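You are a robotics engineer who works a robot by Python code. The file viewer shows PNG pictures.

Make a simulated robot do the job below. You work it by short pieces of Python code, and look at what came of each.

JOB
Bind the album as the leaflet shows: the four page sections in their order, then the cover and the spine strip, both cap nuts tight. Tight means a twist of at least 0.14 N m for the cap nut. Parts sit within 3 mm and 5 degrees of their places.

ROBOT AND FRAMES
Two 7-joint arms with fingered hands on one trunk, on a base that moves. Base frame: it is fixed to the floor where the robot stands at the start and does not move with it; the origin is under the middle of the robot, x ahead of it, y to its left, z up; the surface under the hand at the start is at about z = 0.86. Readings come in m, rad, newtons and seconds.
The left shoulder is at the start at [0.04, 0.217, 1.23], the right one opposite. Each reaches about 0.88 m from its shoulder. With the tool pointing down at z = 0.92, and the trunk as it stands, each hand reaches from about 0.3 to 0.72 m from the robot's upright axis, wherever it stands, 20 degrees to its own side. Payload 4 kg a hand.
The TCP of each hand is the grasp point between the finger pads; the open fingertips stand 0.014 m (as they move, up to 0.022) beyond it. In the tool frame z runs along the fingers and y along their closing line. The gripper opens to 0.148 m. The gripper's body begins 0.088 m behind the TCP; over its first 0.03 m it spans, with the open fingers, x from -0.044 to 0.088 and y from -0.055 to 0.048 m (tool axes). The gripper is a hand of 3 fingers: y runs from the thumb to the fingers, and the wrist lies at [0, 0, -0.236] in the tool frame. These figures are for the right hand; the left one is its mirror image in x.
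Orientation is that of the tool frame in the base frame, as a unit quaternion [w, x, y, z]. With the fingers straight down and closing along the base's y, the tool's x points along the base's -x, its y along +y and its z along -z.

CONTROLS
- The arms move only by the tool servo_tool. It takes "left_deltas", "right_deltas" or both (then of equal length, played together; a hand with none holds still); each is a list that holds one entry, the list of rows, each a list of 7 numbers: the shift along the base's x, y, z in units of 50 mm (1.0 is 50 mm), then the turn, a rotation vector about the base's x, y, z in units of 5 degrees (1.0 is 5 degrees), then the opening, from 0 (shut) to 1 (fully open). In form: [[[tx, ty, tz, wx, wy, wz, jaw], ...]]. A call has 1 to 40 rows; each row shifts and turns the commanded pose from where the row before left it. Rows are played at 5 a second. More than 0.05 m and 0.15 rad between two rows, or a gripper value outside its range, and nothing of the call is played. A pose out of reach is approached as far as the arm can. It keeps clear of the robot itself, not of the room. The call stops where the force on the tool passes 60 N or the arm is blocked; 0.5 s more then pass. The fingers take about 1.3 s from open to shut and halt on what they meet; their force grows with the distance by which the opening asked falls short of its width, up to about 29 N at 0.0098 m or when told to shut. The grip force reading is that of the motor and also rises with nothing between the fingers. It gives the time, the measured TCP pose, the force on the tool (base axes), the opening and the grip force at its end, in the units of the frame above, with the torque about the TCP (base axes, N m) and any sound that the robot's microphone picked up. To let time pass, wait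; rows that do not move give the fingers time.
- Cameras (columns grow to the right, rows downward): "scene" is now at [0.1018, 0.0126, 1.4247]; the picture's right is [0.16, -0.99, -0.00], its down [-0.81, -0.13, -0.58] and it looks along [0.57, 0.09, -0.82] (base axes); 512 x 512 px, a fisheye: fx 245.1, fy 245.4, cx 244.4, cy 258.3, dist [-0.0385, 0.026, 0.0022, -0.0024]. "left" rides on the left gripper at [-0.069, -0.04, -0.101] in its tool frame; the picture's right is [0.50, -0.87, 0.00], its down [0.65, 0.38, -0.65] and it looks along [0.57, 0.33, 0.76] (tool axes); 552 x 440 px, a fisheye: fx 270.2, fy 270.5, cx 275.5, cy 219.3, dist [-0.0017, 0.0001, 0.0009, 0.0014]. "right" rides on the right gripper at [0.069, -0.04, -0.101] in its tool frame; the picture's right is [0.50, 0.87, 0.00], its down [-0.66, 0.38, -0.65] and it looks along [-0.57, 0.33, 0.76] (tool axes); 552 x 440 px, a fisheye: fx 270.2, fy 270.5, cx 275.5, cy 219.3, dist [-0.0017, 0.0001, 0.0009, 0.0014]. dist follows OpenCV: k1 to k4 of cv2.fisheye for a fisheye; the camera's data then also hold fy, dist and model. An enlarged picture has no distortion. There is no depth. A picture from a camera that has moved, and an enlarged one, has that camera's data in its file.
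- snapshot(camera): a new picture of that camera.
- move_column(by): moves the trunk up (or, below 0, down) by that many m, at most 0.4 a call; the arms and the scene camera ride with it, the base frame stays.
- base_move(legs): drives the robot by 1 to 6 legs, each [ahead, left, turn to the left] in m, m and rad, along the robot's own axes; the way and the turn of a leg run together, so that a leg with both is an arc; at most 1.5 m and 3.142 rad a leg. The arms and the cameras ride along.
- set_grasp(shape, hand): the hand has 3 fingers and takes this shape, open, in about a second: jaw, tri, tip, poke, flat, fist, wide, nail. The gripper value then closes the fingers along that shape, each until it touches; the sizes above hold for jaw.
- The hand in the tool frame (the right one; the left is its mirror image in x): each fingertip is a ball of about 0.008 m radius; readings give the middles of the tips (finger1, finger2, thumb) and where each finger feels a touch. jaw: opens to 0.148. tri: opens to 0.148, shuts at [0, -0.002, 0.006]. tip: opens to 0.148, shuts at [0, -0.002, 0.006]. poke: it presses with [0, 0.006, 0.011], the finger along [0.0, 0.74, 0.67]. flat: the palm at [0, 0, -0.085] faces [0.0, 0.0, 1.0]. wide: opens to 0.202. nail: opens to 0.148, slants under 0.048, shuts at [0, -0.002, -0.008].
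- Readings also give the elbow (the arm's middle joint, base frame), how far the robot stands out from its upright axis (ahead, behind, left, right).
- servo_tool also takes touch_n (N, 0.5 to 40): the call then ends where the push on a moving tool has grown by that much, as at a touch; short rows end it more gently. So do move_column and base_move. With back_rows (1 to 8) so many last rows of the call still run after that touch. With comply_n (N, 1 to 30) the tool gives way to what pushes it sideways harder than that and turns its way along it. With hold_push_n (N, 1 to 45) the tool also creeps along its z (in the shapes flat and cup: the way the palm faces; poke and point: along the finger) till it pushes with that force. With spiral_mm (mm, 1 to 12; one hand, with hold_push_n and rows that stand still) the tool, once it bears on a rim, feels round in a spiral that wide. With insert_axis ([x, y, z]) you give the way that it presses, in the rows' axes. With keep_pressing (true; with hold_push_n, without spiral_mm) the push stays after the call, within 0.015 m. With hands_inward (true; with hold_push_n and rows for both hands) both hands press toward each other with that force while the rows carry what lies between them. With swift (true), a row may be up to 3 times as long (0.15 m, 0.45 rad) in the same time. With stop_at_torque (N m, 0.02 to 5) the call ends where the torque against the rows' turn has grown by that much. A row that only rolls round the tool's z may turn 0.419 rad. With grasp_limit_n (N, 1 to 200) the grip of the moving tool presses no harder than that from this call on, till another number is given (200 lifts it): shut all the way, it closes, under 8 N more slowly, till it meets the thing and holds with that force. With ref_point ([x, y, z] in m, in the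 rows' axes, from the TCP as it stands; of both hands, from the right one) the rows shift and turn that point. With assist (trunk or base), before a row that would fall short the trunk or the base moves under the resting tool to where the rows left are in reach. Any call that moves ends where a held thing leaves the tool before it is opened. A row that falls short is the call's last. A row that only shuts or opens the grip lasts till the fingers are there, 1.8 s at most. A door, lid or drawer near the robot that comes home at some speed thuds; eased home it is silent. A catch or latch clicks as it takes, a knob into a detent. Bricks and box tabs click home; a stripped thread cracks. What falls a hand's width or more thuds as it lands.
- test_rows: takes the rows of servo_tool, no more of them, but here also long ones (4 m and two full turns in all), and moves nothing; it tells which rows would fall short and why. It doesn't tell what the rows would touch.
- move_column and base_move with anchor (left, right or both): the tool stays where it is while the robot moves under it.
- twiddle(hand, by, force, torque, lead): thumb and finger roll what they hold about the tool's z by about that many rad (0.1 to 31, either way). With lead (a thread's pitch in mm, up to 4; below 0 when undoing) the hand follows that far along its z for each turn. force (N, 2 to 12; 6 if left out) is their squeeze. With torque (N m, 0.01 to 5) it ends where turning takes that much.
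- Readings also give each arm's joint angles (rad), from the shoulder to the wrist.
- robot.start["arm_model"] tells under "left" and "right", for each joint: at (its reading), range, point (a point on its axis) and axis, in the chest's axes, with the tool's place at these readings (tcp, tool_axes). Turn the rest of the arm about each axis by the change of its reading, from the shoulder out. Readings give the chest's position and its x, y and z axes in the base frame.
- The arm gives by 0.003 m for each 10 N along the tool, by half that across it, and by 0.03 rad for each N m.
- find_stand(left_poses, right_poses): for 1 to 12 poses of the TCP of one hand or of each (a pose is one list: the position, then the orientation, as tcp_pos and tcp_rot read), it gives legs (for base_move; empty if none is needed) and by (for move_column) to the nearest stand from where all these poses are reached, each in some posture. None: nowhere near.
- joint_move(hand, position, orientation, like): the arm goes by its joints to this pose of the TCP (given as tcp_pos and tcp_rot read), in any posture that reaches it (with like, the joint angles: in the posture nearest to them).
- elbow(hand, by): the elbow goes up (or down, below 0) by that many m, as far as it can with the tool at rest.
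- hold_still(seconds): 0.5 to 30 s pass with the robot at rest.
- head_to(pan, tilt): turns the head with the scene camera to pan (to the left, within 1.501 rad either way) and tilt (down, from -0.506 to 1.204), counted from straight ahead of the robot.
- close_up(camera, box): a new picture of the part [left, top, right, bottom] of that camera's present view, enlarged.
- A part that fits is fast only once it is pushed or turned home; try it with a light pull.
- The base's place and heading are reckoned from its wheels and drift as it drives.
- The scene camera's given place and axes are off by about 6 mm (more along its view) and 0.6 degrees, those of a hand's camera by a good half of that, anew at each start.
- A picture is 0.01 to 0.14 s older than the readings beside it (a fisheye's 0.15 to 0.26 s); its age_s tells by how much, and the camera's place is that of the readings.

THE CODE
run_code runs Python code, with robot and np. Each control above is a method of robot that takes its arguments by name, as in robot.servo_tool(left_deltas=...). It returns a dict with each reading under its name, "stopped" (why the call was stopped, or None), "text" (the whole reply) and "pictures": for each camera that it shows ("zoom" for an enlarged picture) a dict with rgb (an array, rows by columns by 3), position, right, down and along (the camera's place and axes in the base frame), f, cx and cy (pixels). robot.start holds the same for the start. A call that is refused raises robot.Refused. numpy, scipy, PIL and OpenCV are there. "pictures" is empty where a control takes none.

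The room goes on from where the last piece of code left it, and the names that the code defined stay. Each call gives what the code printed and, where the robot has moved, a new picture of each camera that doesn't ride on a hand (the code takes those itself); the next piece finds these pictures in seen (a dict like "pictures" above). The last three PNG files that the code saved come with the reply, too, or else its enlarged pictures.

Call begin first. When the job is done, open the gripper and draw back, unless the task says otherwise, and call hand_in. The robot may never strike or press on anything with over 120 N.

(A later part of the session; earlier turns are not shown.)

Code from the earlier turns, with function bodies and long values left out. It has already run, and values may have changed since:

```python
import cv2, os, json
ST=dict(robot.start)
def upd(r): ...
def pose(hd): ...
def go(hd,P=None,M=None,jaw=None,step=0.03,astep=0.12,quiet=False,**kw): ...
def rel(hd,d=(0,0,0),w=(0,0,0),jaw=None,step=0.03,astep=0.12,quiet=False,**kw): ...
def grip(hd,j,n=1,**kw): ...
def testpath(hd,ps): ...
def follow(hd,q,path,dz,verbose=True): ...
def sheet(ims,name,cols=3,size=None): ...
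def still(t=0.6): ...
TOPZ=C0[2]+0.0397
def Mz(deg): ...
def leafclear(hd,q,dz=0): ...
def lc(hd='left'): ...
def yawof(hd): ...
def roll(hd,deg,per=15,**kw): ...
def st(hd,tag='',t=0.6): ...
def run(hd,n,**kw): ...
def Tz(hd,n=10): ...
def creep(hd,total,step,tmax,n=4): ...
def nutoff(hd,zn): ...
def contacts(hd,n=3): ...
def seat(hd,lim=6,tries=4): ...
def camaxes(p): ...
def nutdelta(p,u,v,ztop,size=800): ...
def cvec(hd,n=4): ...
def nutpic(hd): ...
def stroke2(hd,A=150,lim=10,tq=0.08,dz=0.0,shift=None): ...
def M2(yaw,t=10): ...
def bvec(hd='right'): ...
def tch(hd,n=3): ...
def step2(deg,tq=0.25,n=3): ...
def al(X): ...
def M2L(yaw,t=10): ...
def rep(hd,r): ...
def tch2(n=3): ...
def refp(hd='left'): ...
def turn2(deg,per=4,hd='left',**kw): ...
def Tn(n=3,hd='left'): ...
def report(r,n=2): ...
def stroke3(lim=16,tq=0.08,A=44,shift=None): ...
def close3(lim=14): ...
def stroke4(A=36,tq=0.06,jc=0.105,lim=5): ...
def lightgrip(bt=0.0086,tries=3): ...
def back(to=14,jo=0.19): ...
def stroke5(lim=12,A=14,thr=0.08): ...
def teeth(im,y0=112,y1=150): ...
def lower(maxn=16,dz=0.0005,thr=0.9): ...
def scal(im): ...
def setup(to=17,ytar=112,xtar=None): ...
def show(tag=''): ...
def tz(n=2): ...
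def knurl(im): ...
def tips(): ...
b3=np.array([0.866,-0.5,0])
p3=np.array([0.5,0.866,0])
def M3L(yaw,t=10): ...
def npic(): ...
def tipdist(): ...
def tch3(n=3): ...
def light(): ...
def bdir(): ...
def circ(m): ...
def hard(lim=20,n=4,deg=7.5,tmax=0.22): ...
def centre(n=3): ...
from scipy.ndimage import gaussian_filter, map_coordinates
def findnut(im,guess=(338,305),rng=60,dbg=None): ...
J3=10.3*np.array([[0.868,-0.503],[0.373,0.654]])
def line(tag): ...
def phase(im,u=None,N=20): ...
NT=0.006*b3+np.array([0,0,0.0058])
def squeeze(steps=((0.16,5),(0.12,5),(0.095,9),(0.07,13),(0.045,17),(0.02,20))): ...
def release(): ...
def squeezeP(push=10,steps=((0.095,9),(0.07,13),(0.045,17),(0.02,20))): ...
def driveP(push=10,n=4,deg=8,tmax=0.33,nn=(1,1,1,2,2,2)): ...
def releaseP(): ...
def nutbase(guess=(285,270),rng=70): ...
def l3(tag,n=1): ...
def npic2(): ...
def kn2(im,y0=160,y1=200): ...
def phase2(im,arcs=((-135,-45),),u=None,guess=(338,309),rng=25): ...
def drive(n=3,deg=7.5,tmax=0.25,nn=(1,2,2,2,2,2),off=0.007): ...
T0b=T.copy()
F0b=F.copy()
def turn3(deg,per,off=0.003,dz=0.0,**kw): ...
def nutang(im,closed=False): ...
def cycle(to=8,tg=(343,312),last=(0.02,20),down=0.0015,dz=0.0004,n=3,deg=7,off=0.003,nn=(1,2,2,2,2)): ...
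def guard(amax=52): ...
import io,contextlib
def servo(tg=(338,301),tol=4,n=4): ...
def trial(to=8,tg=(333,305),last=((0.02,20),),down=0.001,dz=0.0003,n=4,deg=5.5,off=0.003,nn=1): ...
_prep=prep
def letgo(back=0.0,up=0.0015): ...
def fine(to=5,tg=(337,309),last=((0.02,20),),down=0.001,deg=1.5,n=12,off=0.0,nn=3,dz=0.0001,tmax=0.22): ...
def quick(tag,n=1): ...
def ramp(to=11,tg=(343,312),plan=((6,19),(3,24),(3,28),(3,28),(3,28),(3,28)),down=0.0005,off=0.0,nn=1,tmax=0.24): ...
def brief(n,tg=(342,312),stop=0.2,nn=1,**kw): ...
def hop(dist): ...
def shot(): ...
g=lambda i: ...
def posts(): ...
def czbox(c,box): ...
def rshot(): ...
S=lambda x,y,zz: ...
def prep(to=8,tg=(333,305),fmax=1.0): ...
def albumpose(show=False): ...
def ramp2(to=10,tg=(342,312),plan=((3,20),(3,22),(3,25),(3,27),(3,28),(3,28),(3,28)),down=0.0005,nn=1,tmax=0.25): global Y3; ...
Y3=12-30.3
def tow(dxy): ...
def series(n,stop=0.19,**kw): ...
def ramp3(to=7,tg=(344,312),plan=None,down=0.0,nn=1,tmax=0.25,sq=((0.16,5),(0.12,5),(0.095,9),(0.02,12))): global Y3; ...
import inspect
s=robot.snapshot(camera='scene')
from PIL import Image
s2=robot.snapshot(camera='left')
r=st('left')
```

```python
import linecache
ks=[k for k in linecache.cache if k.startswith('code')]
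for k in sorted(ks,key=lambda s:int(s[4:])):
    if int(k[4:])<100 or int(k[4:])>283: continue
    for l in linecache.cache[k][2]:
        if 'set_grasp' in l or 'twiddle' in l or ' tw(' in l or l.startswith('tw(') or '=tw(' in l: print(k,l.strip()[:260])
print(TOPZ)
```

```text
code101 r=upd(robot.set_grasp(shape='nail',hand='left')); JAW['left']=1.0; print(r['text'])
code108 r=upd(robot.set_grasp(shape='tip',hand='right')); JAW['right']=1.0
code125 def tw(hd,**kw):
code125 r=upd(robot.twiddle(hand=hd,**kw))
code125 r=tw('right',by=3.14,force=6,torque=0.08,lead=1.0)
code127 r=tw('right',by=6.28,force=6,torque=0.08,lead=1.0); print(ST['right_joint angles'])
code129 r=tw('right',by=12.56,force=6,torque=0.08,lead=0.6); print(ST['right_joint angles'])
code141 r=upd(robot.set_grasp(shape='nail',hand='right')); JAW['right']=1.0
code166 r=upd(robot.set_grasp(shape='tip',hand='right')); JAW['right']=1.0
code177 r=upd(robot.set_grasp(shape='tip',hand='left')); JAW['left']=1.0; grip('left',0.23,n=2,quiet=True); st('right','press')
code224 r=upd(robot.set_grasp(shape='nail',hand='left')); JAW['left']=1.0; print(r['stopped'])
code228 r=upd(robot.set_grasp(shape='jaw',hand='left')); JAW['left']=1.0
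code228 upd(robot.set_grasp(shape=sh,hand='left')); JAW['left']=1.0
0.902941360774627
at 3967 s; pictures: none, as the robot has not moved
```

```python
ya_,c=albumpose(); Y3=ya_-30.3
rel('left',(0,0,0.004),quiet=True)
P=pose('left')[0]; nf=P+pose('left')[1]@NT
M=M3L(Y3+11); go('left',nf-M@NT,M,step=0.005,astep=0.06,quiet=True); still(0.5)
T,F=Tz('left',12); print('free',T.round(3),F.round(2),'old',T0b.round(3),F0b.round(2)); T0b=T.copy(); F0b=F.copy()
rel('left',(0,0,0.914-pose('left')[0][2]),step=0.003,touch_n=3,quiet=True)
def det(tag,n=2):
    C=[];Fs=[];T=[]
    for i in range(n):
        r=upd(robot.hold_still(seconds=0.5)); tc=r.get('left_touch') or [None]*3
        C.append([[np.nan]*3 if c is None else c for c in tc]); Fs.append(ST['left_mean force']); T.append(ST['left_wrist_torque'])
    C=np.array(C,float); P,M=pose('left'); tp=np.array(ST['left_fingertips']); F=np.mean(Fs,0)-F0b; T=np.mean(T,0)-T0b
    t=T[2]-np.cross(np.array(refp('left')),F)[2]
    import warnings
    with warnings.catch_warnings():
        warnings.simplefilter('ignore'); Cm=np.nanmean(C,0)
    zt=(P+tp@M.T)[:,2]*1e3
    el=[]
    for i in range(3):
        if np.isnan(Cm[i,0]): el.append('-'); continue
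        v=M@(Cm[i]-tp[i]); el.append('%.0f'%np.degrees(np.arcsin(-v[2]/np.linalg.norm(v))))
    print('  %-8s T %.3f Fb %.1f Fp %.1f Fz %.1f gf %.0f td %.1f tipz %s dip %s a2 %.0f'%(tag,t,F@bdir(),F@np.cross([0,0,-1],bdir()),F[2],ST['left_finger_force'],tipdist(),zt.round(1),el,np.degrees(np.arctan2(tp[1,1],tp[1,0]))))
    return t,F
d=prep(11,(342,312)); det('prep',3); ims=[d]
for j,lim in ((0.16,5),(0.12,5),(0.095,9),(0.07,13)):
    grip('left',j,n=1,quiet=True,grasp_limit_n=lim); det('lim %d'%lim,3); ims.append(npic())
    if not guard(): break
sheet(ims,'n.png',cols=5,size=360)
```

```text
free [-0.     0.008 -0.016] [ 0.09 -0.01 -0.1 ] old [-0.003 -0.004 -0.008] [-0.03 -0.01  0.04]
prep yaw -8.6 [0.3817 0.0976 0.9101] [-0.   0.   0.4]
     nut px [344.  313.5] rel 2.4 abs 9.0 (q 23)
   final F [-0.1  0.3  0.3] [344.  313.5] q 23
  prep     T 0.011 Fb 0.2 Fp 0.4 Fz 0.5 gf 0 td 41.6 tipz [907.6 903.1 901.9] dip ['-', '-', '71'] a2 30
  lim 5    T 0.020 Fb 0.7 Fp 0.8 Fz 0.3 gf 3 td 31.9 tipz [909.1 904.2 903.9] dip ['-', '-2', '-4'] a2 31
  lim 5    T 0.029 Fb 1.2 Fp 0.5 Fz 0.1 gf 3 td 30.8 tipz [908.8 904.1 901.9] dip ['-', '6', '-13'] a2 31
  lim 9    T 0.019 Fb 0.5 Fp -0.0 Fz 0.0 gf 4 td 29.8 tipz [909.8 904.  901.8] dip ['-', '2', '-7'] a2 32
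  lim 13   T 0.032 Fb 0.6 Fp -0.1 Fz 2.3 gf 13 td 21.8 tipz [911.7 905.7 909. ] dip ['72', '57', '88'] a2 32
at 4012 s; pictures: scene, n.png
```

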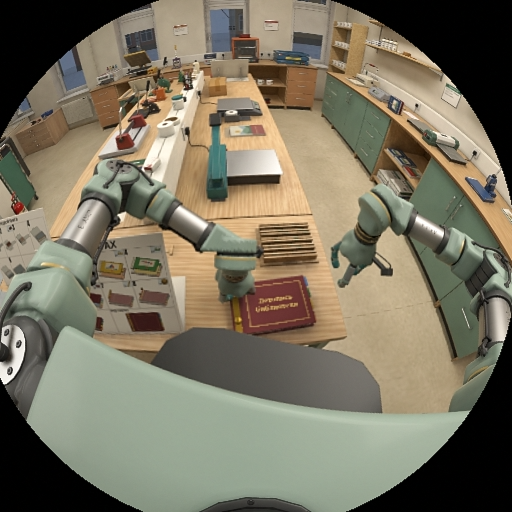

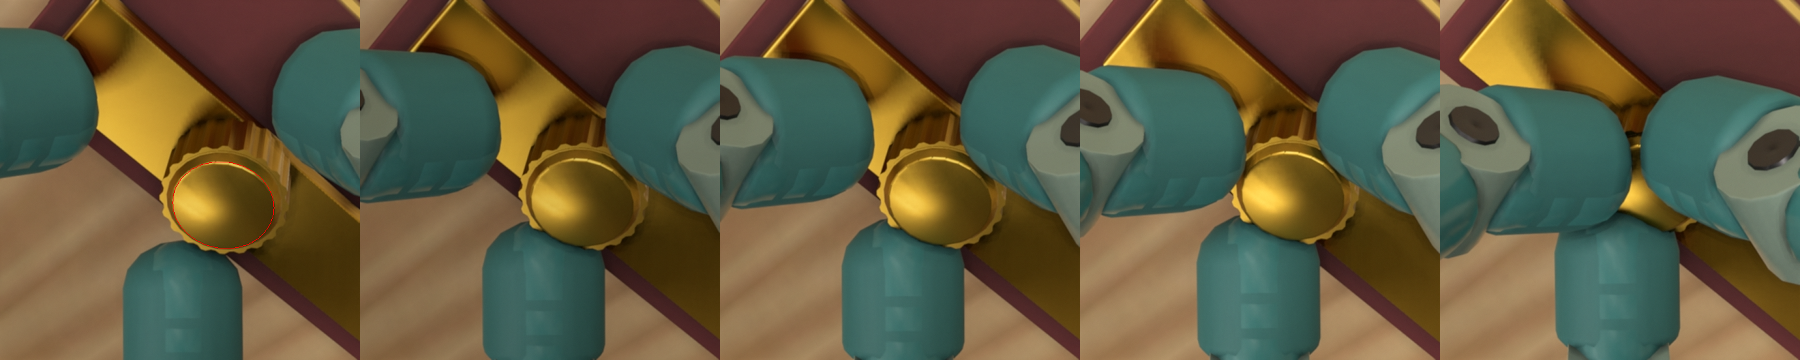

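```python
im=letgo(0,0.001)
def det2(tag,n=1):
    r=upd(robot.hold_still(seconds=0.5)); tc=r.get('left_touch') or [None]*3
    tp=np.array(ST['left_fingertips'])*1e3; F=np.array(ST['left_mean force'])-F0b; T=np.array(ST['left_wrist_torque'])-T0b
    t=T[2]-np.cross(np.array(refp('left')),F)[2]
    print('  %-8s T %.3f Fb %.1f Fp %.1f Fz %.1f gf %.1f td %.1f R %s tz %s ang %s cz %s'%(tag,t,F@bdir(),F@np.cross([0,0,-1],bdir()),F[2],ST['left_finger_force'],tipdist(),np.hypot(tp[:,0],tp[:,1]).round(1),tp[:,2].round(1),np.degrees(np.arctan2(tp[:,1],tp[:,0])).round(0),[None if c is None else round(c[2]*1e3,1) for c in tc]))
    return t,F
d=prep(8,(343,313)); det2('prep'); ims=[d]
for j,lim in ((0.16,5),(0.12,5),(0.0,5),(0.0,7),(0.0,9),(0.0,11),(0.0,13),(0.0,15),(0.0,17)):
    grip('left',j,n=1,quiet=True,grasp_limit_n=lim); det2('%.2f/%d'%(j,lim)); ims.append(npic())
    if not guard(): break
sheet(ims,'n.png',cols=5,size=360)
```

```text
released True
     nut px [327.5 276. ] rel 1.5 abs 9.9 (q 25)
prep yaw -11.5 [0.3841 0.0976 0.9088] [-0.3  0.  -0.6]
     nut px [344.  313.5] rel -0.5 abs 9.1 (q 25)
   final F [0.  0.  0.1] [344.  313.5] q 26
  prep     T -0.023 Fb 0.1 Fp 0.3 Fz 0.0 gf 0.1 td 41.8 R [22.5 23.8 24.5] tz [6.5 5.4 6.1] ang [148.  30. -90.] cz [None, None, None]
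  0.16/5   T 0.008 Fb 1.8 Fp 0.5 Fz -0.0 gf 3.1 td 32.1 R [15.2 17.5 19.2] tz [3.8 5.3 4.5] ang [149.  31. -91.] cz [None, 5.5, 5.8]
  0.12/5   T 0.001 Fb 1.8 Fp 1.1 Fz 0.3 gf 2.8 td 32.1 R [13.8 17.5 19.2] tz [3.5 5.3 4.5] ang [152.  31. -91.] cz [None, 4.6, 6.5]
  0.00/5   T 0.028 Fb 1.3 Fp 0.4 Fz -0.0 gf 2.8 td 32.1 R [13.8 17.5 19.2] tz [3.5 5.3 4.5] ang [152.  31. -91.] cz [None, 4.3, 6.0]
  0.00/7   T 0.019 Fb 1.2 Fp 0.7 Fz 0.4 gf 3.1 td 32.1 R [13.8 17.5 19.2] tz [3.5 5.3 4.5] ang [152.  31. -91.] cz [None, 4.9, 5.5]
  0.00/9   T 0.032 Fb 1.8 Fp 1.2 Fz 0.3 gf 3.5 td 32.1 R [12.3 17.5 19.2] tz [4.2 5.3 4.5] ang [152.  31. -91.] cz [None, 5.3, 5.9]
  0.00/11  T 0.017 Fb 2.4 Fp 0.2 Fz 0.6 gf 10.8 td 28.9 R [ 7.1 16.7 16.2] tz [1.6 5.2 5.5] ang [151.  32. -91.] cz [4.0, 5.1, 5.2]
  0.00/13  T 0.016 Fb 2.5 Fp -0.0 Fz 0.6 gf 13.1 td 28.9 R [ 6.1 16.7 16.2] tz [1.1 5.2 5.5] ang [149.  32. -91.] cz [4.4, 4.9, 5.0]
  0.00/15  T -0.003 Fb 2.4 Fp 0.3 Fz 1.3 gf 14.8 td 28.3 R [ 6.1 16.2 16.2] tz [1.1 5.4 5.5] ang [149.  30. -91.] cz [5.0, 5.2, 4.7]
  0.00/17  T 0.001 Fb 2.4 Fp -1.0 Fz 5.6 gf 17.0 td 23.3 R [ 5.9 15.5 10.6] tz [1.7 5.4 3.5] ang [146.  31. -93.] cz [10.1, 13.2, 8.0]
at 4051 s; pictures: scene, n.png
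```

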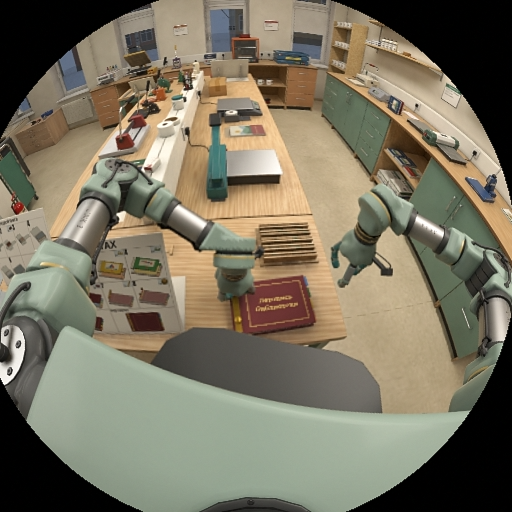

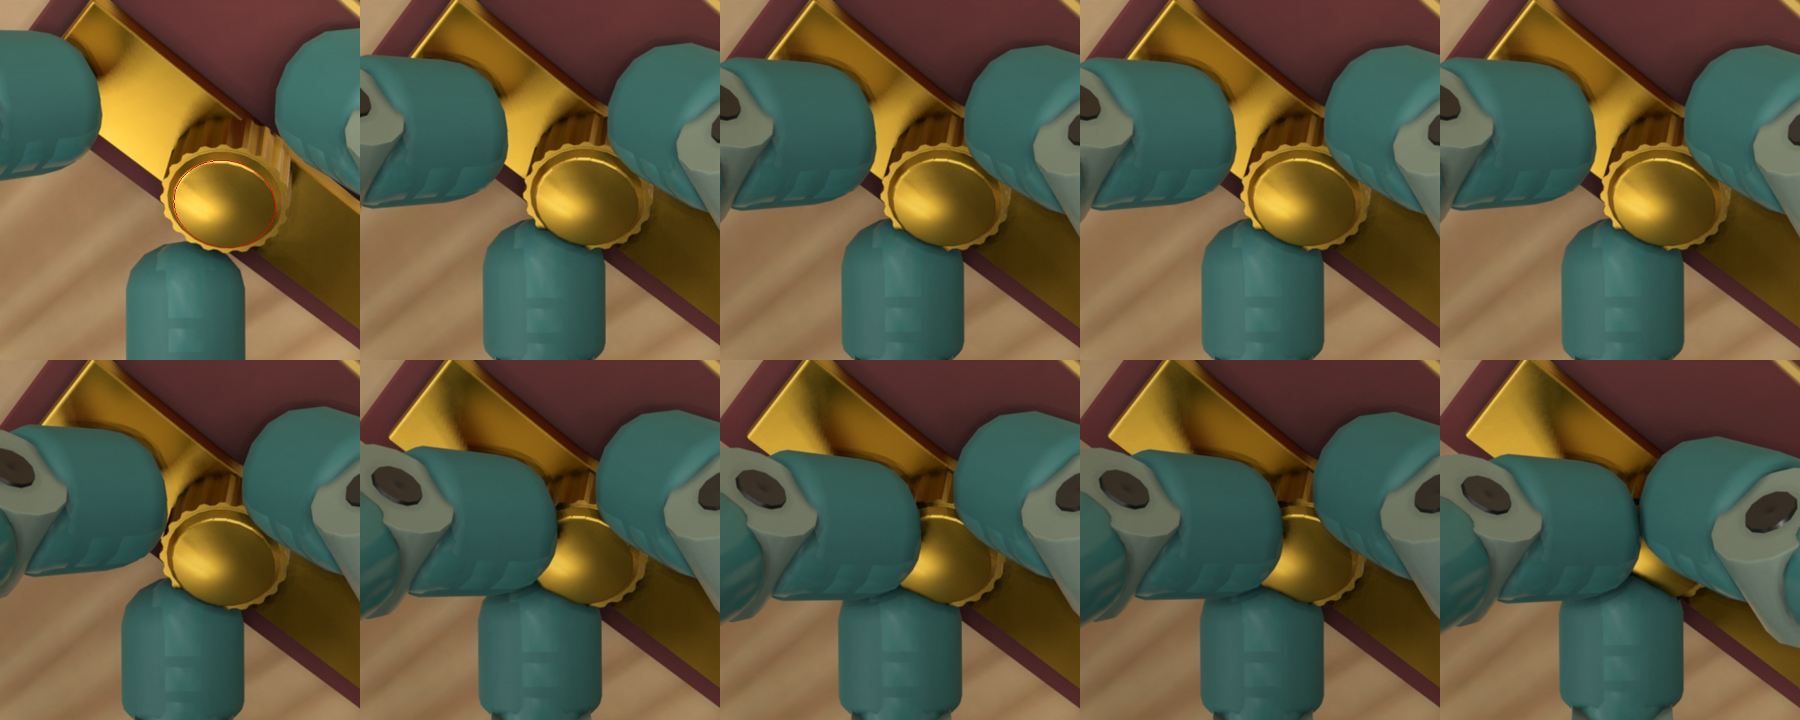

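```python
im=letgo(0,0.001)
rel('left',(0,0,0.012),step=0.006,quiet=True)
grip('left',0.24,n=1,quiet=True,grasp_limit_n=8)
for j in (0.21,0.185,0.16,0.135,0.11,0.085,0.06,0.11,0.135,0.16,0.185,0.21):
    grip('left',j,n=1,quiet=True); det2('%.3f'%j)
grip('left',0.24,n=1,quiet=True); grip('left',0.17,n=1,quiet=True); det2('0.17'); grip('left',0.21,n=1,quiet=True)
print(pose('left')[0])
```

```text
released True
     nut px [348.5 283.5] rel 0.0 abs 8.6 (q 23)
  0.210    T -0.004 Fb 0.1 Fp -0.1 Fz 0.3 gf 0.0 td 39.8 R [23.9 23.2 22.7] tz [6.4 6.3 6.4] ang [149.  30. -91.] cz [None, None, None]
  0.185    T 0.007 Fb -0.1 Fp 0.2 Fz -0.1 gf 0.1 td 36.6 R [21.7 20.8 21.6] tz [6.3 5.6 6.2] ang [151.  28. -92.] cz [None, None, None]
  0.160    T 0.018 Fb -0.4 Fp 0.5 Fz -0.1 gf 0.0 td 34.0 R [19.5 20.  19.2] tz [5.5 6.1 6. ] ang [148.  30. -90.] cz [None, None, None]
  0.135    T 0.008 Fb 0.1 Fp 0.5 Fz -0.0 gf 0.2 td 30.2 R [17.9 17.4 18. ] tz [6.9 4.9 6.1] ang [152.  28. -88.] cz [None, None, None]
  0.110    T 0.035 Fb -0.1 Fp -0.2 Fz 0.3 gf 0.0 td 28.4 R [15.  16.  16.1] tz [6.1 5.6 6.2] ang [147.  31. -93.] cz [None, None, None]
  0.085    T 0.035 Fb -0.4 Fp -0.2 Fz 0.3 gf 0.1 td 23.1 R [13.4 13.8 13.3] tz [5.7 5.9 5.2] ang [155.  27. -90.] cz [None, None, None]
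  0.060    T 0.028 Fb 0.3 Fp 0.4 Fz 0.1 gf 0.1 td 22.3 R [12.4 12.6 13.5] tz [5.6 6.1 5.8] ang [153.  28. -89.] cz [None, None, None]
  0.110    T -0.003 Fb 0.0 Fp 0.2 Fz 0.2 gf 0.0 td 27.2 R [16.  15.8 15.3] tz [5.4 6.  5.6] ang [150.  31. -90.] cz [None, None, None]
  0.135    T 0.016 Fb -0.0 Fp 0.0 Fz 0.4 gf 0.1 td 31.4 R [17.1 18.9 17.6] tz [6.7 6.  5.9] ang [150.  30. -89.] cz [None, None, None]
  0.160    T 0.037 Fb 0.1 Fp 0.2 Fz 0.0 gf 0.1 td 34.2 R [19.  19.5 19.4] tz [6.3 6.1 6. ] ang [150.  32. -91.] cz [None, None, None]
  0.185    T 0.026 Fb -0.1 Fp 0.0 Fz 0.4 gf 0.1 td 37.3 R [23.  22.  20.6] tz [6.  6.1 6.4] ang [149.  31. -92.] cz [None, None, None]
  0.210    T 0.025 Fb -0.0 Fp -0.1 Fz 0.2 gf 0.0 td 41.7 R [22.8 24.6 23.6] tz [5.9 6.3 6.5] ang [148.  29. -90.] cz [None, None, None]
  0.17     T 0.006 Fb 0.1 Fp 0.1 Fz 0.5 gf 0.1 td 35.6 R [20.7 20.  21.2] tz [5.7 5.9 6.2] ang [151.  29. -91.] cz [None, None, None]
[0.3856 0.0976 0.9261]
at 4071 s; pictures: scene, 7164_zoom.png
```

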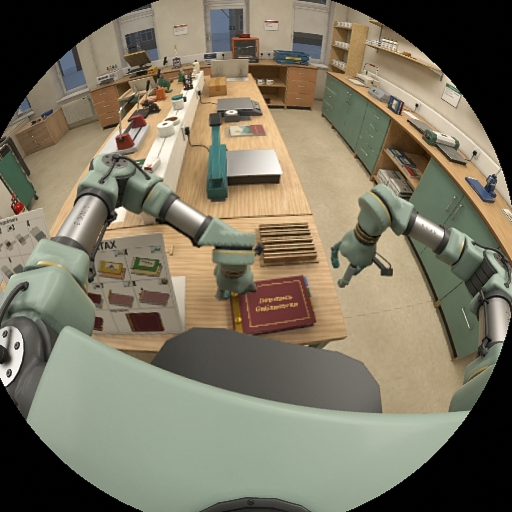

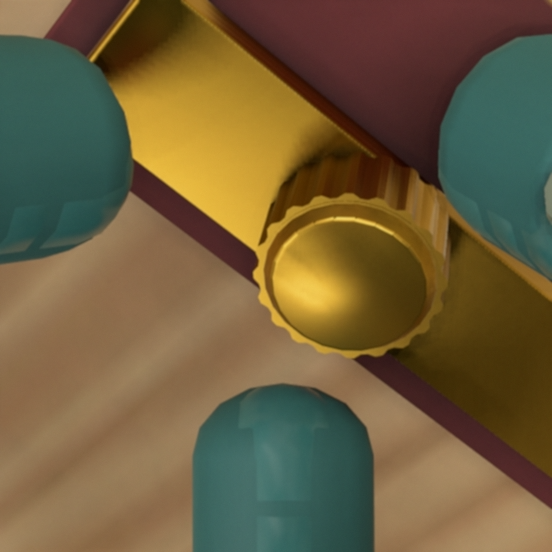

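```python
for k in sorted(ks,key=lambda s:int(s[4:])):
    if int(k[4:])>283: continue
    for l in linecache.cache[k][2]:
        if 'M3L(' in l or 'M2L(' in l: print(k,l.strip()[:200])
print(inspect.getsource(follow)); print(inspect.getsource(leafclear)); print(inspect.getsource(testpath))
P,M=pose('left'); nf=P+M@NT; print(nf)
for t in (20,28,35):
    path=[(nf-M3L(Y3+o,t)@NT+[0,0,dz],M3L(Y3+o,t)) for o,dz in ((10,0),(10,-0.017),(-12,-0.017))]
    qs,w=follow('left',np.array(ST['left_joint angles']),path,0)
    print(t,[leafclear('left',q) for q in qs],np.round(qs[-1],2)); testpath('left',path)
```

```text
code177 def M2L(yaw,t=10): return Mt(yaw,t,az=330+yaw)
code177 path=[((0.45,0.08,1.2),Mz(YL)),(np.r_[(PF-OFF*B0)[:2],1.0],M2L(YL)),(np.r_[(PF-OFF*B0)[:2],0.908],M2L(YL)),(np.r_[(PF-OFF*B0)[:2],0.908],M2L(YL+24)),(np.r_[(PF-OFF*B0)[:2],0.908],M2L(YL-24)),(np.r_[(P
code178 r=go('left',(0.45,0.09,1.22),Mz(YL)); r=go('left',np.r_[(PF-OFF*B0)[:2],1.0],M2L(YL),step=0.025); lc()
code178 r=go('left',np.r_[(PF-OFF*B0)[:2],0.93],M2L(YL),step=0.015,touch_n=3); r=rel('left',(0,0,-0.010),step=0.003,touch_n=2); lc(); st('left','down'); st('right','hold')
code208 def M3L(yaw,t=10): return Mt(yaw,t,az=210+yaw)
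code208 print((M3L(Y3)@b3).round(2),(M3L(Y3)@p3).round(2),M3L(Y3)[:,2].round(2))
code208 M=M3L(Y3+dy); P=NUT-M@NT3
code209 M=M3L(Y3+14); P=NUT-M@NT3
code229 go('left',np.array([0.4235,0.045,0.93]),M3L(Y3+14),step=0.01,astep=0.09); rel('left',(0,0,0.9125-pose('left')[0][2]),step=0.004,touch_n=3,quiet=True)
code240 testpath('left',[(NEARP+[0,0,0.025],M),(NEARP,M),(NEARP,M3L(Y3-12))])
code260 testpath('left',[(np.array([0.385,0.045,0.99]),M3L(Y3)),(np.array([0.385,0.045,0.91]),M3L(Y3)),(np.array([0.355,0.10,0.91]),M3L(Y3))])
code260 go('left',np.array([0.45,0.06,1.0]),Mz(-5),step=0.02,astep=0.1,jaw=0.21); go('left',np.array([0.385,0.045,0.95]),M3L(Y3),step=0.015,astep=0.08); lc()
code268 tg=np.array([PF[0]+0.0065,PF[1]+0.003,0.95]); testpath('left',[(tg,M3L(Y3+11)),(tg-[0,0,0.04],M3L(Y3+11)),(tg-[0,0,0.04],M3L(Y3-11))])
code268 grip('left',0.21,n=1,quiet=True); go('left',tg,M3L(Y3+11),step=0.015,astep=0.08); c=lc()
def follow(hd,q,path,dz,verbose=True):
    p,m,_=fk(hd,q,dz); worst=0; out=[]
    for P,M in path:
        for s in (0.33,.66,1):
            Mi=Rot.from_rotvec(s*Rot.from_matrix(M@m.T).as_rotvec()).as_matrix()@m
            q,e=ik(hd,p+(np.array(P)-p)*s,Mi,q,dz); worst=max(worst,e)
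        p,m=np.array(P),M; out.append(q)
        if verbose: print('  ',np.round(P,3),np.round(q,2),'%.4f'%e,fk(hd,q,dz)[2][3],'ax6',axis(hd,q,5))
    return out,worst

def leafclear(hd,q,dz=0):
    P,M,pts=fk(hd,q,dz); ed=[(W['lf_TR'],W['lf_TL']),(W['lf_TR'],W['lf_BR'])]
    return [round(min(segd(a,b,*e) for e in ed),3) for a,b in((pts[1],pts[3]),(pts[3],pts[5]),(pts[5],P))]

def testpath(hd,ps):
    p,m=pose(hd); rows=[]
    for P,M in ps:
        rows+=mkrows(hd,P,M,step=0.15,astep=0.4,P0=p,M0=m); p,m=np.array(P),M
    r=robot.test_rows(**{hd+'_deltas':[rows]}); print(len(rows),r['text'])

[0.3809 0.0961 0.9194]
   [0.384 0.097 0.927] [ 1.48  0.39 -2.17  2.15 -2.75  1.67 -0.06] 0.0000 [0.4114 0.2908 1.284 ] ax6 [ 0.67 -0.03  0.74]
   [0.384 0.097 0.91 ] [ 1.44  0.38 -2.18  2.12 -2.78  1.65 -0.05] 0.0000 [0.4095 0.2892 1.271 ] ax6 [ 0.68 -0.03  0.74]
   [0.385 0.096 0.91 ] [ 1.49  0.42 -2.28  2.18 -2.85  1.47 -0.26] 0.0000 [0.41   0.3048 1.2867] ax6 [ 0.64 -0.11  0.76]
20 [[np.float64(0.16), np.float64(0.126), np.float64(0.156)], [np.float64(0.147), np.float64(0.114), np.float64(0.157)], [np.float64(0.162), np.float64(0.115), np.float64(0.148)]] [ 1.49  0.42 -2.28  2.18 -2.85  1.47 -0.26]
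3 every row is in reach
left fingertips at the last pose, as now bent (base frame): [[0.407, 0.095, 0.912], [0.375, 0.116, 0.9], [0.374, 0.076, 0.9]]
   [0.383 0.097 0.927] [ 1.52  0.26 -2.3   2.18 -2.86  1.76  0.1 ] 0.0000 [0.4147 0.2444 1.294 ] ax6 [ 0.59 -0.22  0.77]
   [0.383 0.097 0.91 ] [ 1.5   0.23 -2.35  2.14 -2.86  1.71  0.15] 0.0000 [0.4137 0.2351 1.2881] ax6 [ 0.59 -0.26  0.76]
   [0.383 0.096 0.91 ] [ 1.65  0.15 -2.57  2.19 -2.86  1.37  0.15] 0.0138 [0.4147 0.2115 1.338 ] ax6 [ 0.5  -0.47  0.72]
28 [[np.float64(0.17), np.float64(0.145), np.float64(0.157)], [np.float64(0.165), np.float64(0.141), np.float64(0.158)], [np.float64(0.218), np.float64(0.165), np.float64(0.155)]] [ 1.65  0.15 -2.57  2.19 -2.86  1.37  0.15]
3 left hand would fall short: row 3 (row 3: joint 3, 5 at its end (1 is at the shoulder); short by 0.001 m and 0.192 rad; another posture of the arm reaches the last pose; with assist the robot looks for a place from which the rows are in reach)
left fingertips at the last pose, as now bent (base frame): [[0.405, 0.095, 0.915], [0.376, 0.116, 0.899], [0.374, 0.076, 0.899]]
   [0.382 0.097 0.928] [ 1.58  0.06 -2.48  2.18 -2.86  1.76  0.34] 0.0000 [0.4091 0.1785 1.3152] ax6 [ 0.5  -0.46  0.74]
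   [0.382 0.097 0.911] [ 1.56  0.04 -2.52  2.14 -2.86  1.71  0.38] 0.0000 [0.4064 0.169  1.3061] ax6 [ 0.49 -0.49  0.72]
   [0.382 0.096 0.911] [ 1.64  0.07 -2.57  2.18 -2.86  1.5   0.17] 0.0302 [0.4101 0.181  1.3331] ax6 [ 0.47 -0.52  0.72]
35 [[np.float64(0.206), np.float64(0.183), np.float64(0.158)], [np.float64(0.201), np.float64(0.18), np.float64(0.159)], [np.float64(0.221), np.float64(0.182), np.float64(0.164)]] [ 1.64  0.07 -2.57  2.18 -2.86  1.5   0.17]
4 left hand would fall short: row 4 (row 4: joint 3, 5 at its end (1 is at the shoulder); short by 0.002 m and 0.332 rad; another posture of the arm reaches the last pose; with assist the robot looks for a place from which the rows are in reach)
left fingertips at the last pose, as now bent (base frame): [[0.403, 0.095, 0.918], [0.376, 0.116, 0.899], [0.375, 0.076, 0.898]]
at 4071 s; pictures: scene
```

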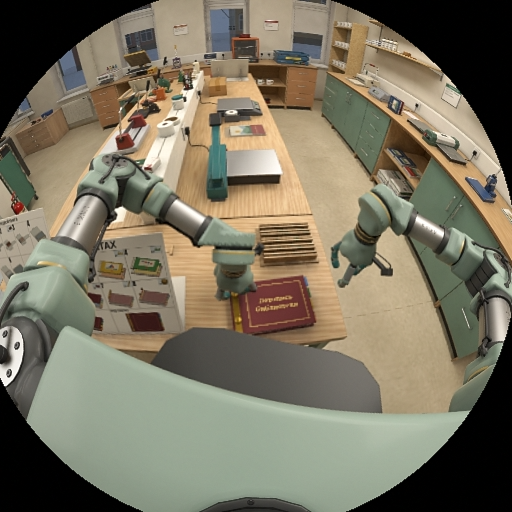

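```python
T0b[2]=-0.006
P,M=pose('left'); nf=P+M@NT; M=M3L(Y3+9,20); go('left',nf-M@NT,M,step=0.005,astep=0.05,quiet=True); lc()
rel('left',(0,0,0.9165-pose('left')[0][2]),step=0.003,touch_n=3,quiet=True)
def prep4(to=9,tg=(342,312),jn=0.175):
    grip('left',0.24,n=1,quiet=True,grasp_limit_n=8); grip('left',0.21,n=1,quiet=True); still(0.5)
    assert tipdist()>36.5, tipdist()
    d=_prep(to,tg,1.0)
    grip('left',jn,n=1,quiet=True); T,F=Tz('left',1)
    if F[2]-F0b[2]<0.6: lower(4,dz=0.0004,thr=0.6)
    im=npic(); d=im.copy(); u=findnut(im,dbg=d); print('   nut',u,'z %.4f'%pose('left')[0][2])
    assert np.linalg.norm(u-np.array(tg))<14,'nut not where it should be'
    return d
d=prep4(9,(342,312)); det2('prep'); ims=[d]
for j,lim in ((0.14,5),(0.095,9),(0.07,13),(0.045,17),(0.02,20)):
    grip('left',j,n=1,quiet=True,grasp_limit_n=lim); det2('%.2f/%d'%(j,lim)); ims.append(npic())
    if not guard(): break
sheet(ims,'n.png',cols=3,size=480)
```

```text
clear upper/fore/hand [0.16, 0.128, 0.155] elbow [0.4097, 0.2907, 1.2878] [1.478, 0.384, -2.178, 2.173, -2.766, 1.672, -0.052]
prep yaw -10.3 [0.3851 0.0978 0.9116] [-0.   0.1  0.1]
     nut px [342.5 307.5] rel 1.8 abs 7.9 (q 32)
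touch after 2 [0.3847 0.0962 0.9103] [0.1 0.3 0.8] [None, [0.0195, 0.0057, 0.0143], [0.005, -0.0223, 0.014]]
   nut [330.5 294.5] z 0.9103
Traceback (most recent call last):
  File "code294", line 13, in <module>
    d=prep4(9,(342,312)); det2('prep'); ims=[d]
  File "code294", line 11, in prep4
    assert np.linalg.norm(u-np.array(tg))<14,'nut not where it should be'
           ^^^^^^^^^^^^^^^^^^^^^^^^^^^^^^^^^
AssertionError: nut not where it should be
at 4103 s; pictures: scene, 7265_zoom.png, 7267_zoom.png, 7274_zoom.png
```

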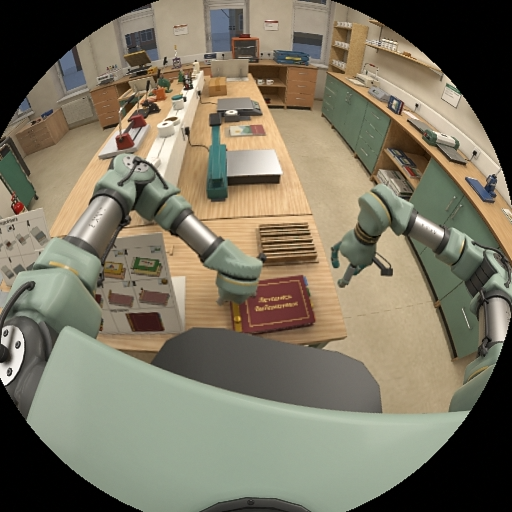

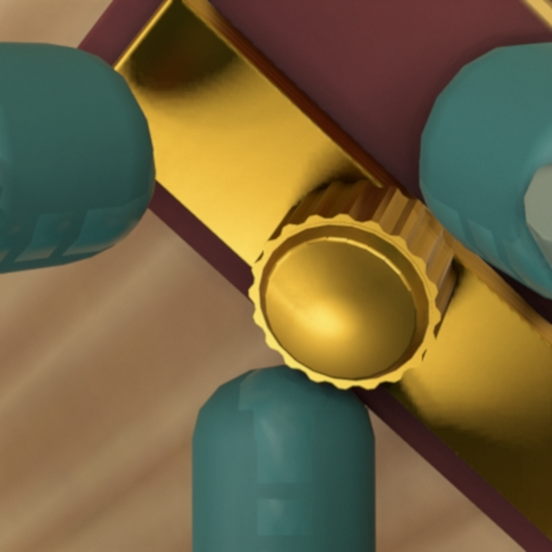

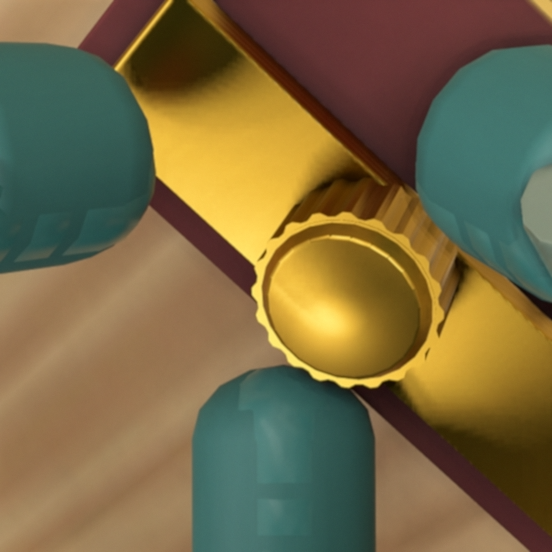

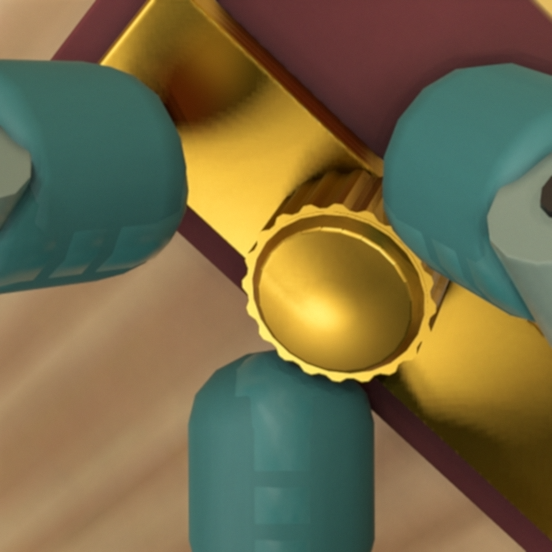

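```python
TEMPL=[(77,72,0.2),(77,70,0.3),(76,71,0.5),(78,72,0.5)]
def findnut(im,guess=(338,305),rng=60,dbg=None):
    g=gaussian_filter(np.log(im.astype(float).mean(2)+10),1.5); gy,gx=np.gradient(g)
    th=np.linspace(0,2*np.pi,90,endpoint=False); best=(0,None)
    xs=np.arange(guess[0]-rng,guess[0]+rng+1,1.5); ys=np.arange(guess[1]-rng,guess[1]+rng+1,1.5); X,Y=np.meshgrid(xs,ys)
    for a,b,ph in TEMPL:
        c,s=np.cos(ph),np.sin(ph); ex=a*np.cos(th)*c-b*np.sin(th)*s; ey=a*np.cos(th)*s+b*np.sin(th)*c
        nx=b*np.cos(th)*c-a*np.sin(th)*s; ny=b*np.cos(th)*s+a*np.sin(th)*c; nn=np.hypot(nx,ny); nx/=nn; ny/=nn
        co=[Y[...,None]+ey,X[...,None]+ex]
        v=np.abs(map_coordinates(gx,co,order=1)*nx+map_coordinates(gy,co,order=1)*ny); S=np.sqrt(np.minimum(v,0.08)).mean(-1)
        i=np.unravel_index(S.argmax(),S.shape)
        if S[i]>best[0]: best=(S[i],(X[i],Y[i]),a,b,ph)
    if dbg is not None: cv2.ellipse(dbg,(int(best[1][0]),int(best[1][1])),(best[2],best[3]),np.degrees(best[4]),0,360,(255,0,0),1)
    return np.array(best[1])
def prep5(tg=(342,312),jn=0.18):
    if Tz('left',1)[1][2]-F0b[2]>0.4: rel('left',(0,0,0.001),quiet=True)
    grip('left',jn,n=1,quiet=True)
    with contextlib.redirect_stdout(io.StringIO()):
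        servo((tg[0],tg[1]-4),tol=4,n=4); lower(14,dz=0.0004,thr=0.6)
        for k in range(3):
            T,F=Tz('left',1)
            if F[2]-F0b[2]<1.2: break
            rel('left',(0,0,0.0003),quiet=True)
        d=servo(tg,tol=3.6,n=4)
    u=findnut(npic()); print('   nut',u,pose('left')[0].round(4),'yaw %.1f'%(yawof('left')-Y3))
    assert np.linalg.norm(u-np.array(tg))<10,'nut not where it should be'
    return d
d=prep5((342,312),0.175); det2('prep'); ims=[d]
for j,lim in ((0.14,5),(0.095,9),(0.07,13),(0.045,17),(0.02,20)):
    grip('left',j,n=1,quiet=True,grasp_limit_n=lim); det2('%.2f/%d'%(j,lim)); ims.append(npic())
    if not guard(): break
sheet(ims,'n.png',cols=3,size=480)
```

```text
left t=4104.7 p [0.3852 0.0967 0.9108] F [0.5, 0.3, 2.3] w 0.0254 gf 0.0 [None, None, [0.0052, -0.0224, 0.0146]] STOP:stopped in row 1 (left hand): the held thing left the tool; the commanded pose is now the measured one
   nut [342.5 308. ] [0.388  0.0965 0.9109] yaw 9.3
  prep     T 0.026 Fb 0.5 Fp 0.0 Fz 0.8 gf 0.1 td 35.7 R [20.5 20.3 20.9] tz [5.5 5.8 5.8] ang [151.  29. -90.] cz [None, None, 15.8]
  0.14/5   T 0.019 Fb 1.5 Fp 0.7 Fz -0.1 gf 4.7 td 32.0 R [13.9 18.5 18.4] tz [3.7 5.7 4.8] ang [150.  31. -90.] cz [None, 5.7, 6.0]
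  0.10/9   T -0.044 Fb 2.1 Fp 0.0 Fz 0.2 gf 8.8 td 30.6 R [ 7.3 17.2 17.4] tz [0.7 5.7 4.5] ang [152.  33. -91.] cz [7.0, 5.6, 5.9]
  0.07/13  T -0.034 Fb 1.7 Fp -0.0 Fz 0.6 gf 8.8 td 29.3 R [ 8.8 16.5 17.4] tz [1.1 4.9 4.5] ang [143.  29. -91.] cz [7.1, 6.0, 5.4]
  0.04/17  T 0.047 Fb 1.2 Fp 0.3 Fz 4.2 gf 17.1 td 21.6 R [ 5.5 13.  12.2] tz [1.  3.9 3.3] ang [152.  28. -90.] cz [8.3, 12.9, 10.7]
at 4120 s; pictures: scene, n.png
```

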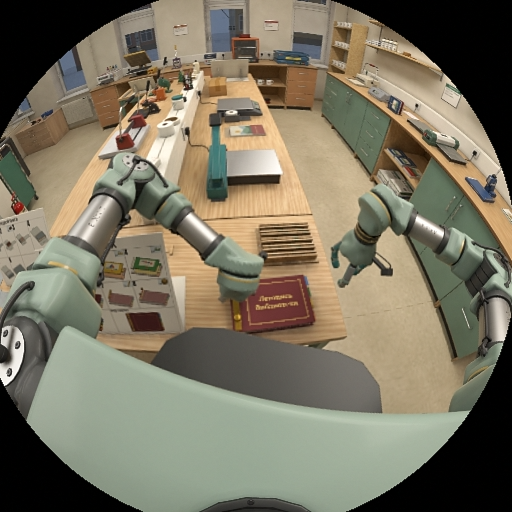

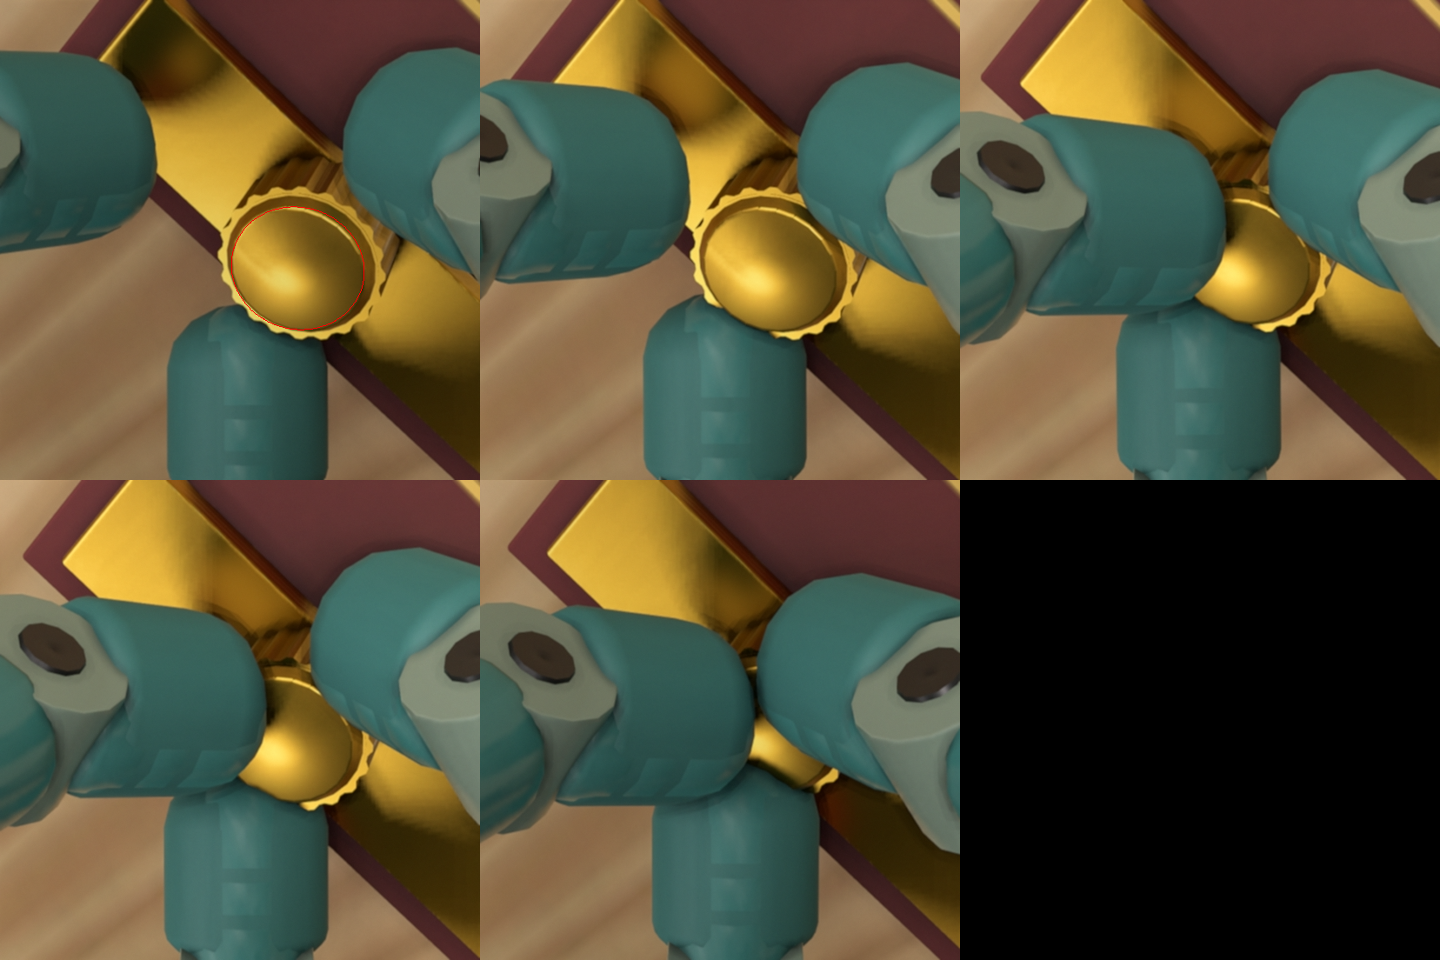

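```python
im=letgo(0,0.001)
rel('left',(0,0,0.003),quiet=True)
TEMPL20=TEMPL; TEMPL10=[(77,64,0.2),(78,66,0.2),(76,63,0.2),(77,64,0.35)]; TEMPL=TEMPL10
def setlean(to,t):
    P,M=pose('left'); v=NT+0.004*b3; nf=P+M@v; M=M3L(Y3+to,t); go('left',nf-M@v,M,step=0.005,astep=0.06,quiet=True); still(0.5)
ya_,c=albumpose(); Y3=ya_-30.3; print(ya_,c)
setlean(11,10); grip('left',0.21,n=1,quiet=True); servo((342,295),tol=6,n=4)
def meas(tag,n=4):
    T=[];Fs=[];C=[]
    for i in range(n):
        r=upd(robot.hold_still(seconds=0.5)); tc=r.get('left_touch') or [None]*3
        T.append(ST['left_wrist_torque']); Fs.append(ST['left_mean force']); C.append([np.nan if c is None else c[2]*1e3 for c in tc])
    F=np.mean(Fs,0)-F0b; Tt=np.array(T)[:,2]-T0b[2]-np.cross(np.array(refp('left')),F)[2]; tp=np.array(ST['left_fingertips'])*1e3
    print('  %-7s yaw %.1f T %.3f %s Fb %.1f Fp %.1f Fz %.1f gf %.1f td %.1f R %s tz %s ang %s cz %s'%(tag,yawof('left')-Y3,Tt.mean(),Tt.round(2),F@bdir(),F@np.cross([0,0,-1],bdir()),F[2],ST['left_finger_force'],tipdist(),np.hypot(tp[:,0],tp[:,1]).round(0),tp[:,2].round(0),np.degrees(np.arctan2(tp[:,1],tp[:,0])).round(0),np.mean(C,0).round(1)))
    return Tt.mean(),F
with contextlib.redirect_stdout(io.StringIO()): lower(20,dz=0.0005,thr=0.6)
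d=prep5((342,312),0.178); nutang(npic()); ims=[d]; ok=True
for j,lim in ((0.14,5),(0.095,9),(0.0,11)):
    grip('left',j,n=1,quiet=True,grasp_limit_n=lim); meas('%.2f/%d'%(j,lim),2)
    if not guard(): ok=False; break
ims.append(npic()); out=[]
if ok:
    for k in range(7):
        r=turn3(-3,3,off=0.0); t,F=meas('turn',4); ims.append(npic()); out.append(t)
        if not guard(55) or r['stopped'] or t>0.24 or (max(out)>0.09 and t<max(out)-0.08): break
ims.append(letgo(0,0.001))
sheet(ims,'n.png',cols=5,size=360)
```

```text
released True
     nut px [315.5 265.5] rel 3.8 abs 5.9 (q 4)
7.75 [ 0.315  -0.1151]
   nut [342.5 314. ] [0.3949 0.0965 0.9101] yaw 11.2
     nut px [342.5 313.5] rel 2.1 abs 6.6 (q 20)
  0.14/5  yaw 11.2 T -0.004 [-0.02  0.01] Fb 1.0 Fp -1.0 Fz -0.1 gf 1.8 td 31.1 R [14. 17. 18.] tz [5. 5. 6.] ang [149.  32. -90.] cz [nan 6.4 6.4]
  0.10/9  yaw 11.2 T 0.008 [0.   0.01] Fb 1.7 Fp -0.7 Fz 0.4 gf 8.7 td 29.5 R [10. 17. 17.] tz [2. 4. 5.] ang [145.  31. -91.] cz [4.9 5.4 6.2]
  0.00/11 yaw 11.2 T 0.027 [0.03 0.02] Fb 0.6 Fp -0.9 Fz 6.1 gf 10.9 td 23.8 R [ 6. 16. 12.] tz [0. 5. 3.] ang [146.  30. -90.] cz [ 8.4 11.9  8. ]
released True
     nut px [341.  292.5] rel 3.4 abs 5.2 (q 22)
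at 4157 s; pictures: scene, n.png
```

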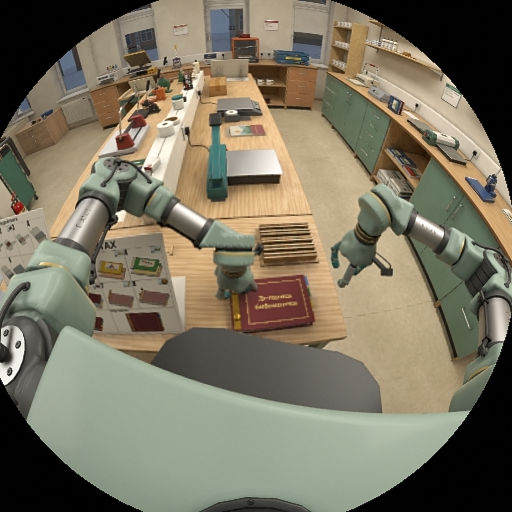

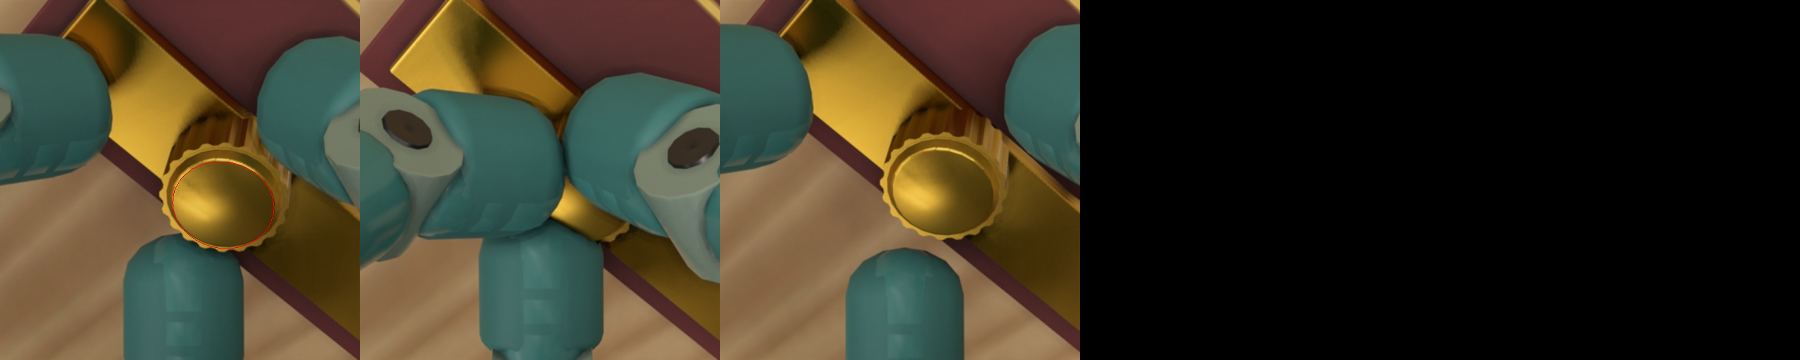

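```python
ya_,c=albumpose(); Y3=ya_-30.3; print(ya_,c)
bb=np.array([np.cos(np.radians(ya_)),np.sin(np.radians(ya_)),0]); ee=np.array([-bb[1],bb[0],0])
nf=pose('left')[0]+pose('left')[1]@NT; mid=nf-0.04*bb; tg=mid-0.158*ee-0.003*bb; tg[2]=0.95; print(nf,tg)
grip('right',0.34,n=1,quiet=True)
go('right',tg+[0,-0.03,0.02],Mz(ya_),step=0.02,touch_n=4); go('right',tg,Mz(ya_),step=0.008,touch_n=3)
rel('right',(0,0,0.914-pose('right')[0][2]),step=0.006,touch_n=3)
s=czbox('scene',[195,205,345,355]); sheet([s,robot.snapshot(camera='right')['pictures']['right']],'n.png',cols=2,size=800)
```

```text
7.75 [ 0.3153 -0.1146]
[0.3901 0.0952 0.9044] [ 0.3688 -0.0672  0.95  ]
right t=4163.4 p [ 0.3674 -0.0957  0.9706] F [0.2, 0.7, -0.6] w 0.0498 gf 0.0  
right t=4165.4 p [ 0.3711 -0.0664  0.9493] F [-0.2, -0.1, 0.3] w 0.0498 gf 0.1  
right t=4167.3 p [ 0.3688 -0.066   0.9134] F [-0.6, -0.4, -0.9] w 0.0498 gf 0.2
at 4167 s; pictures: scene, n.png
```

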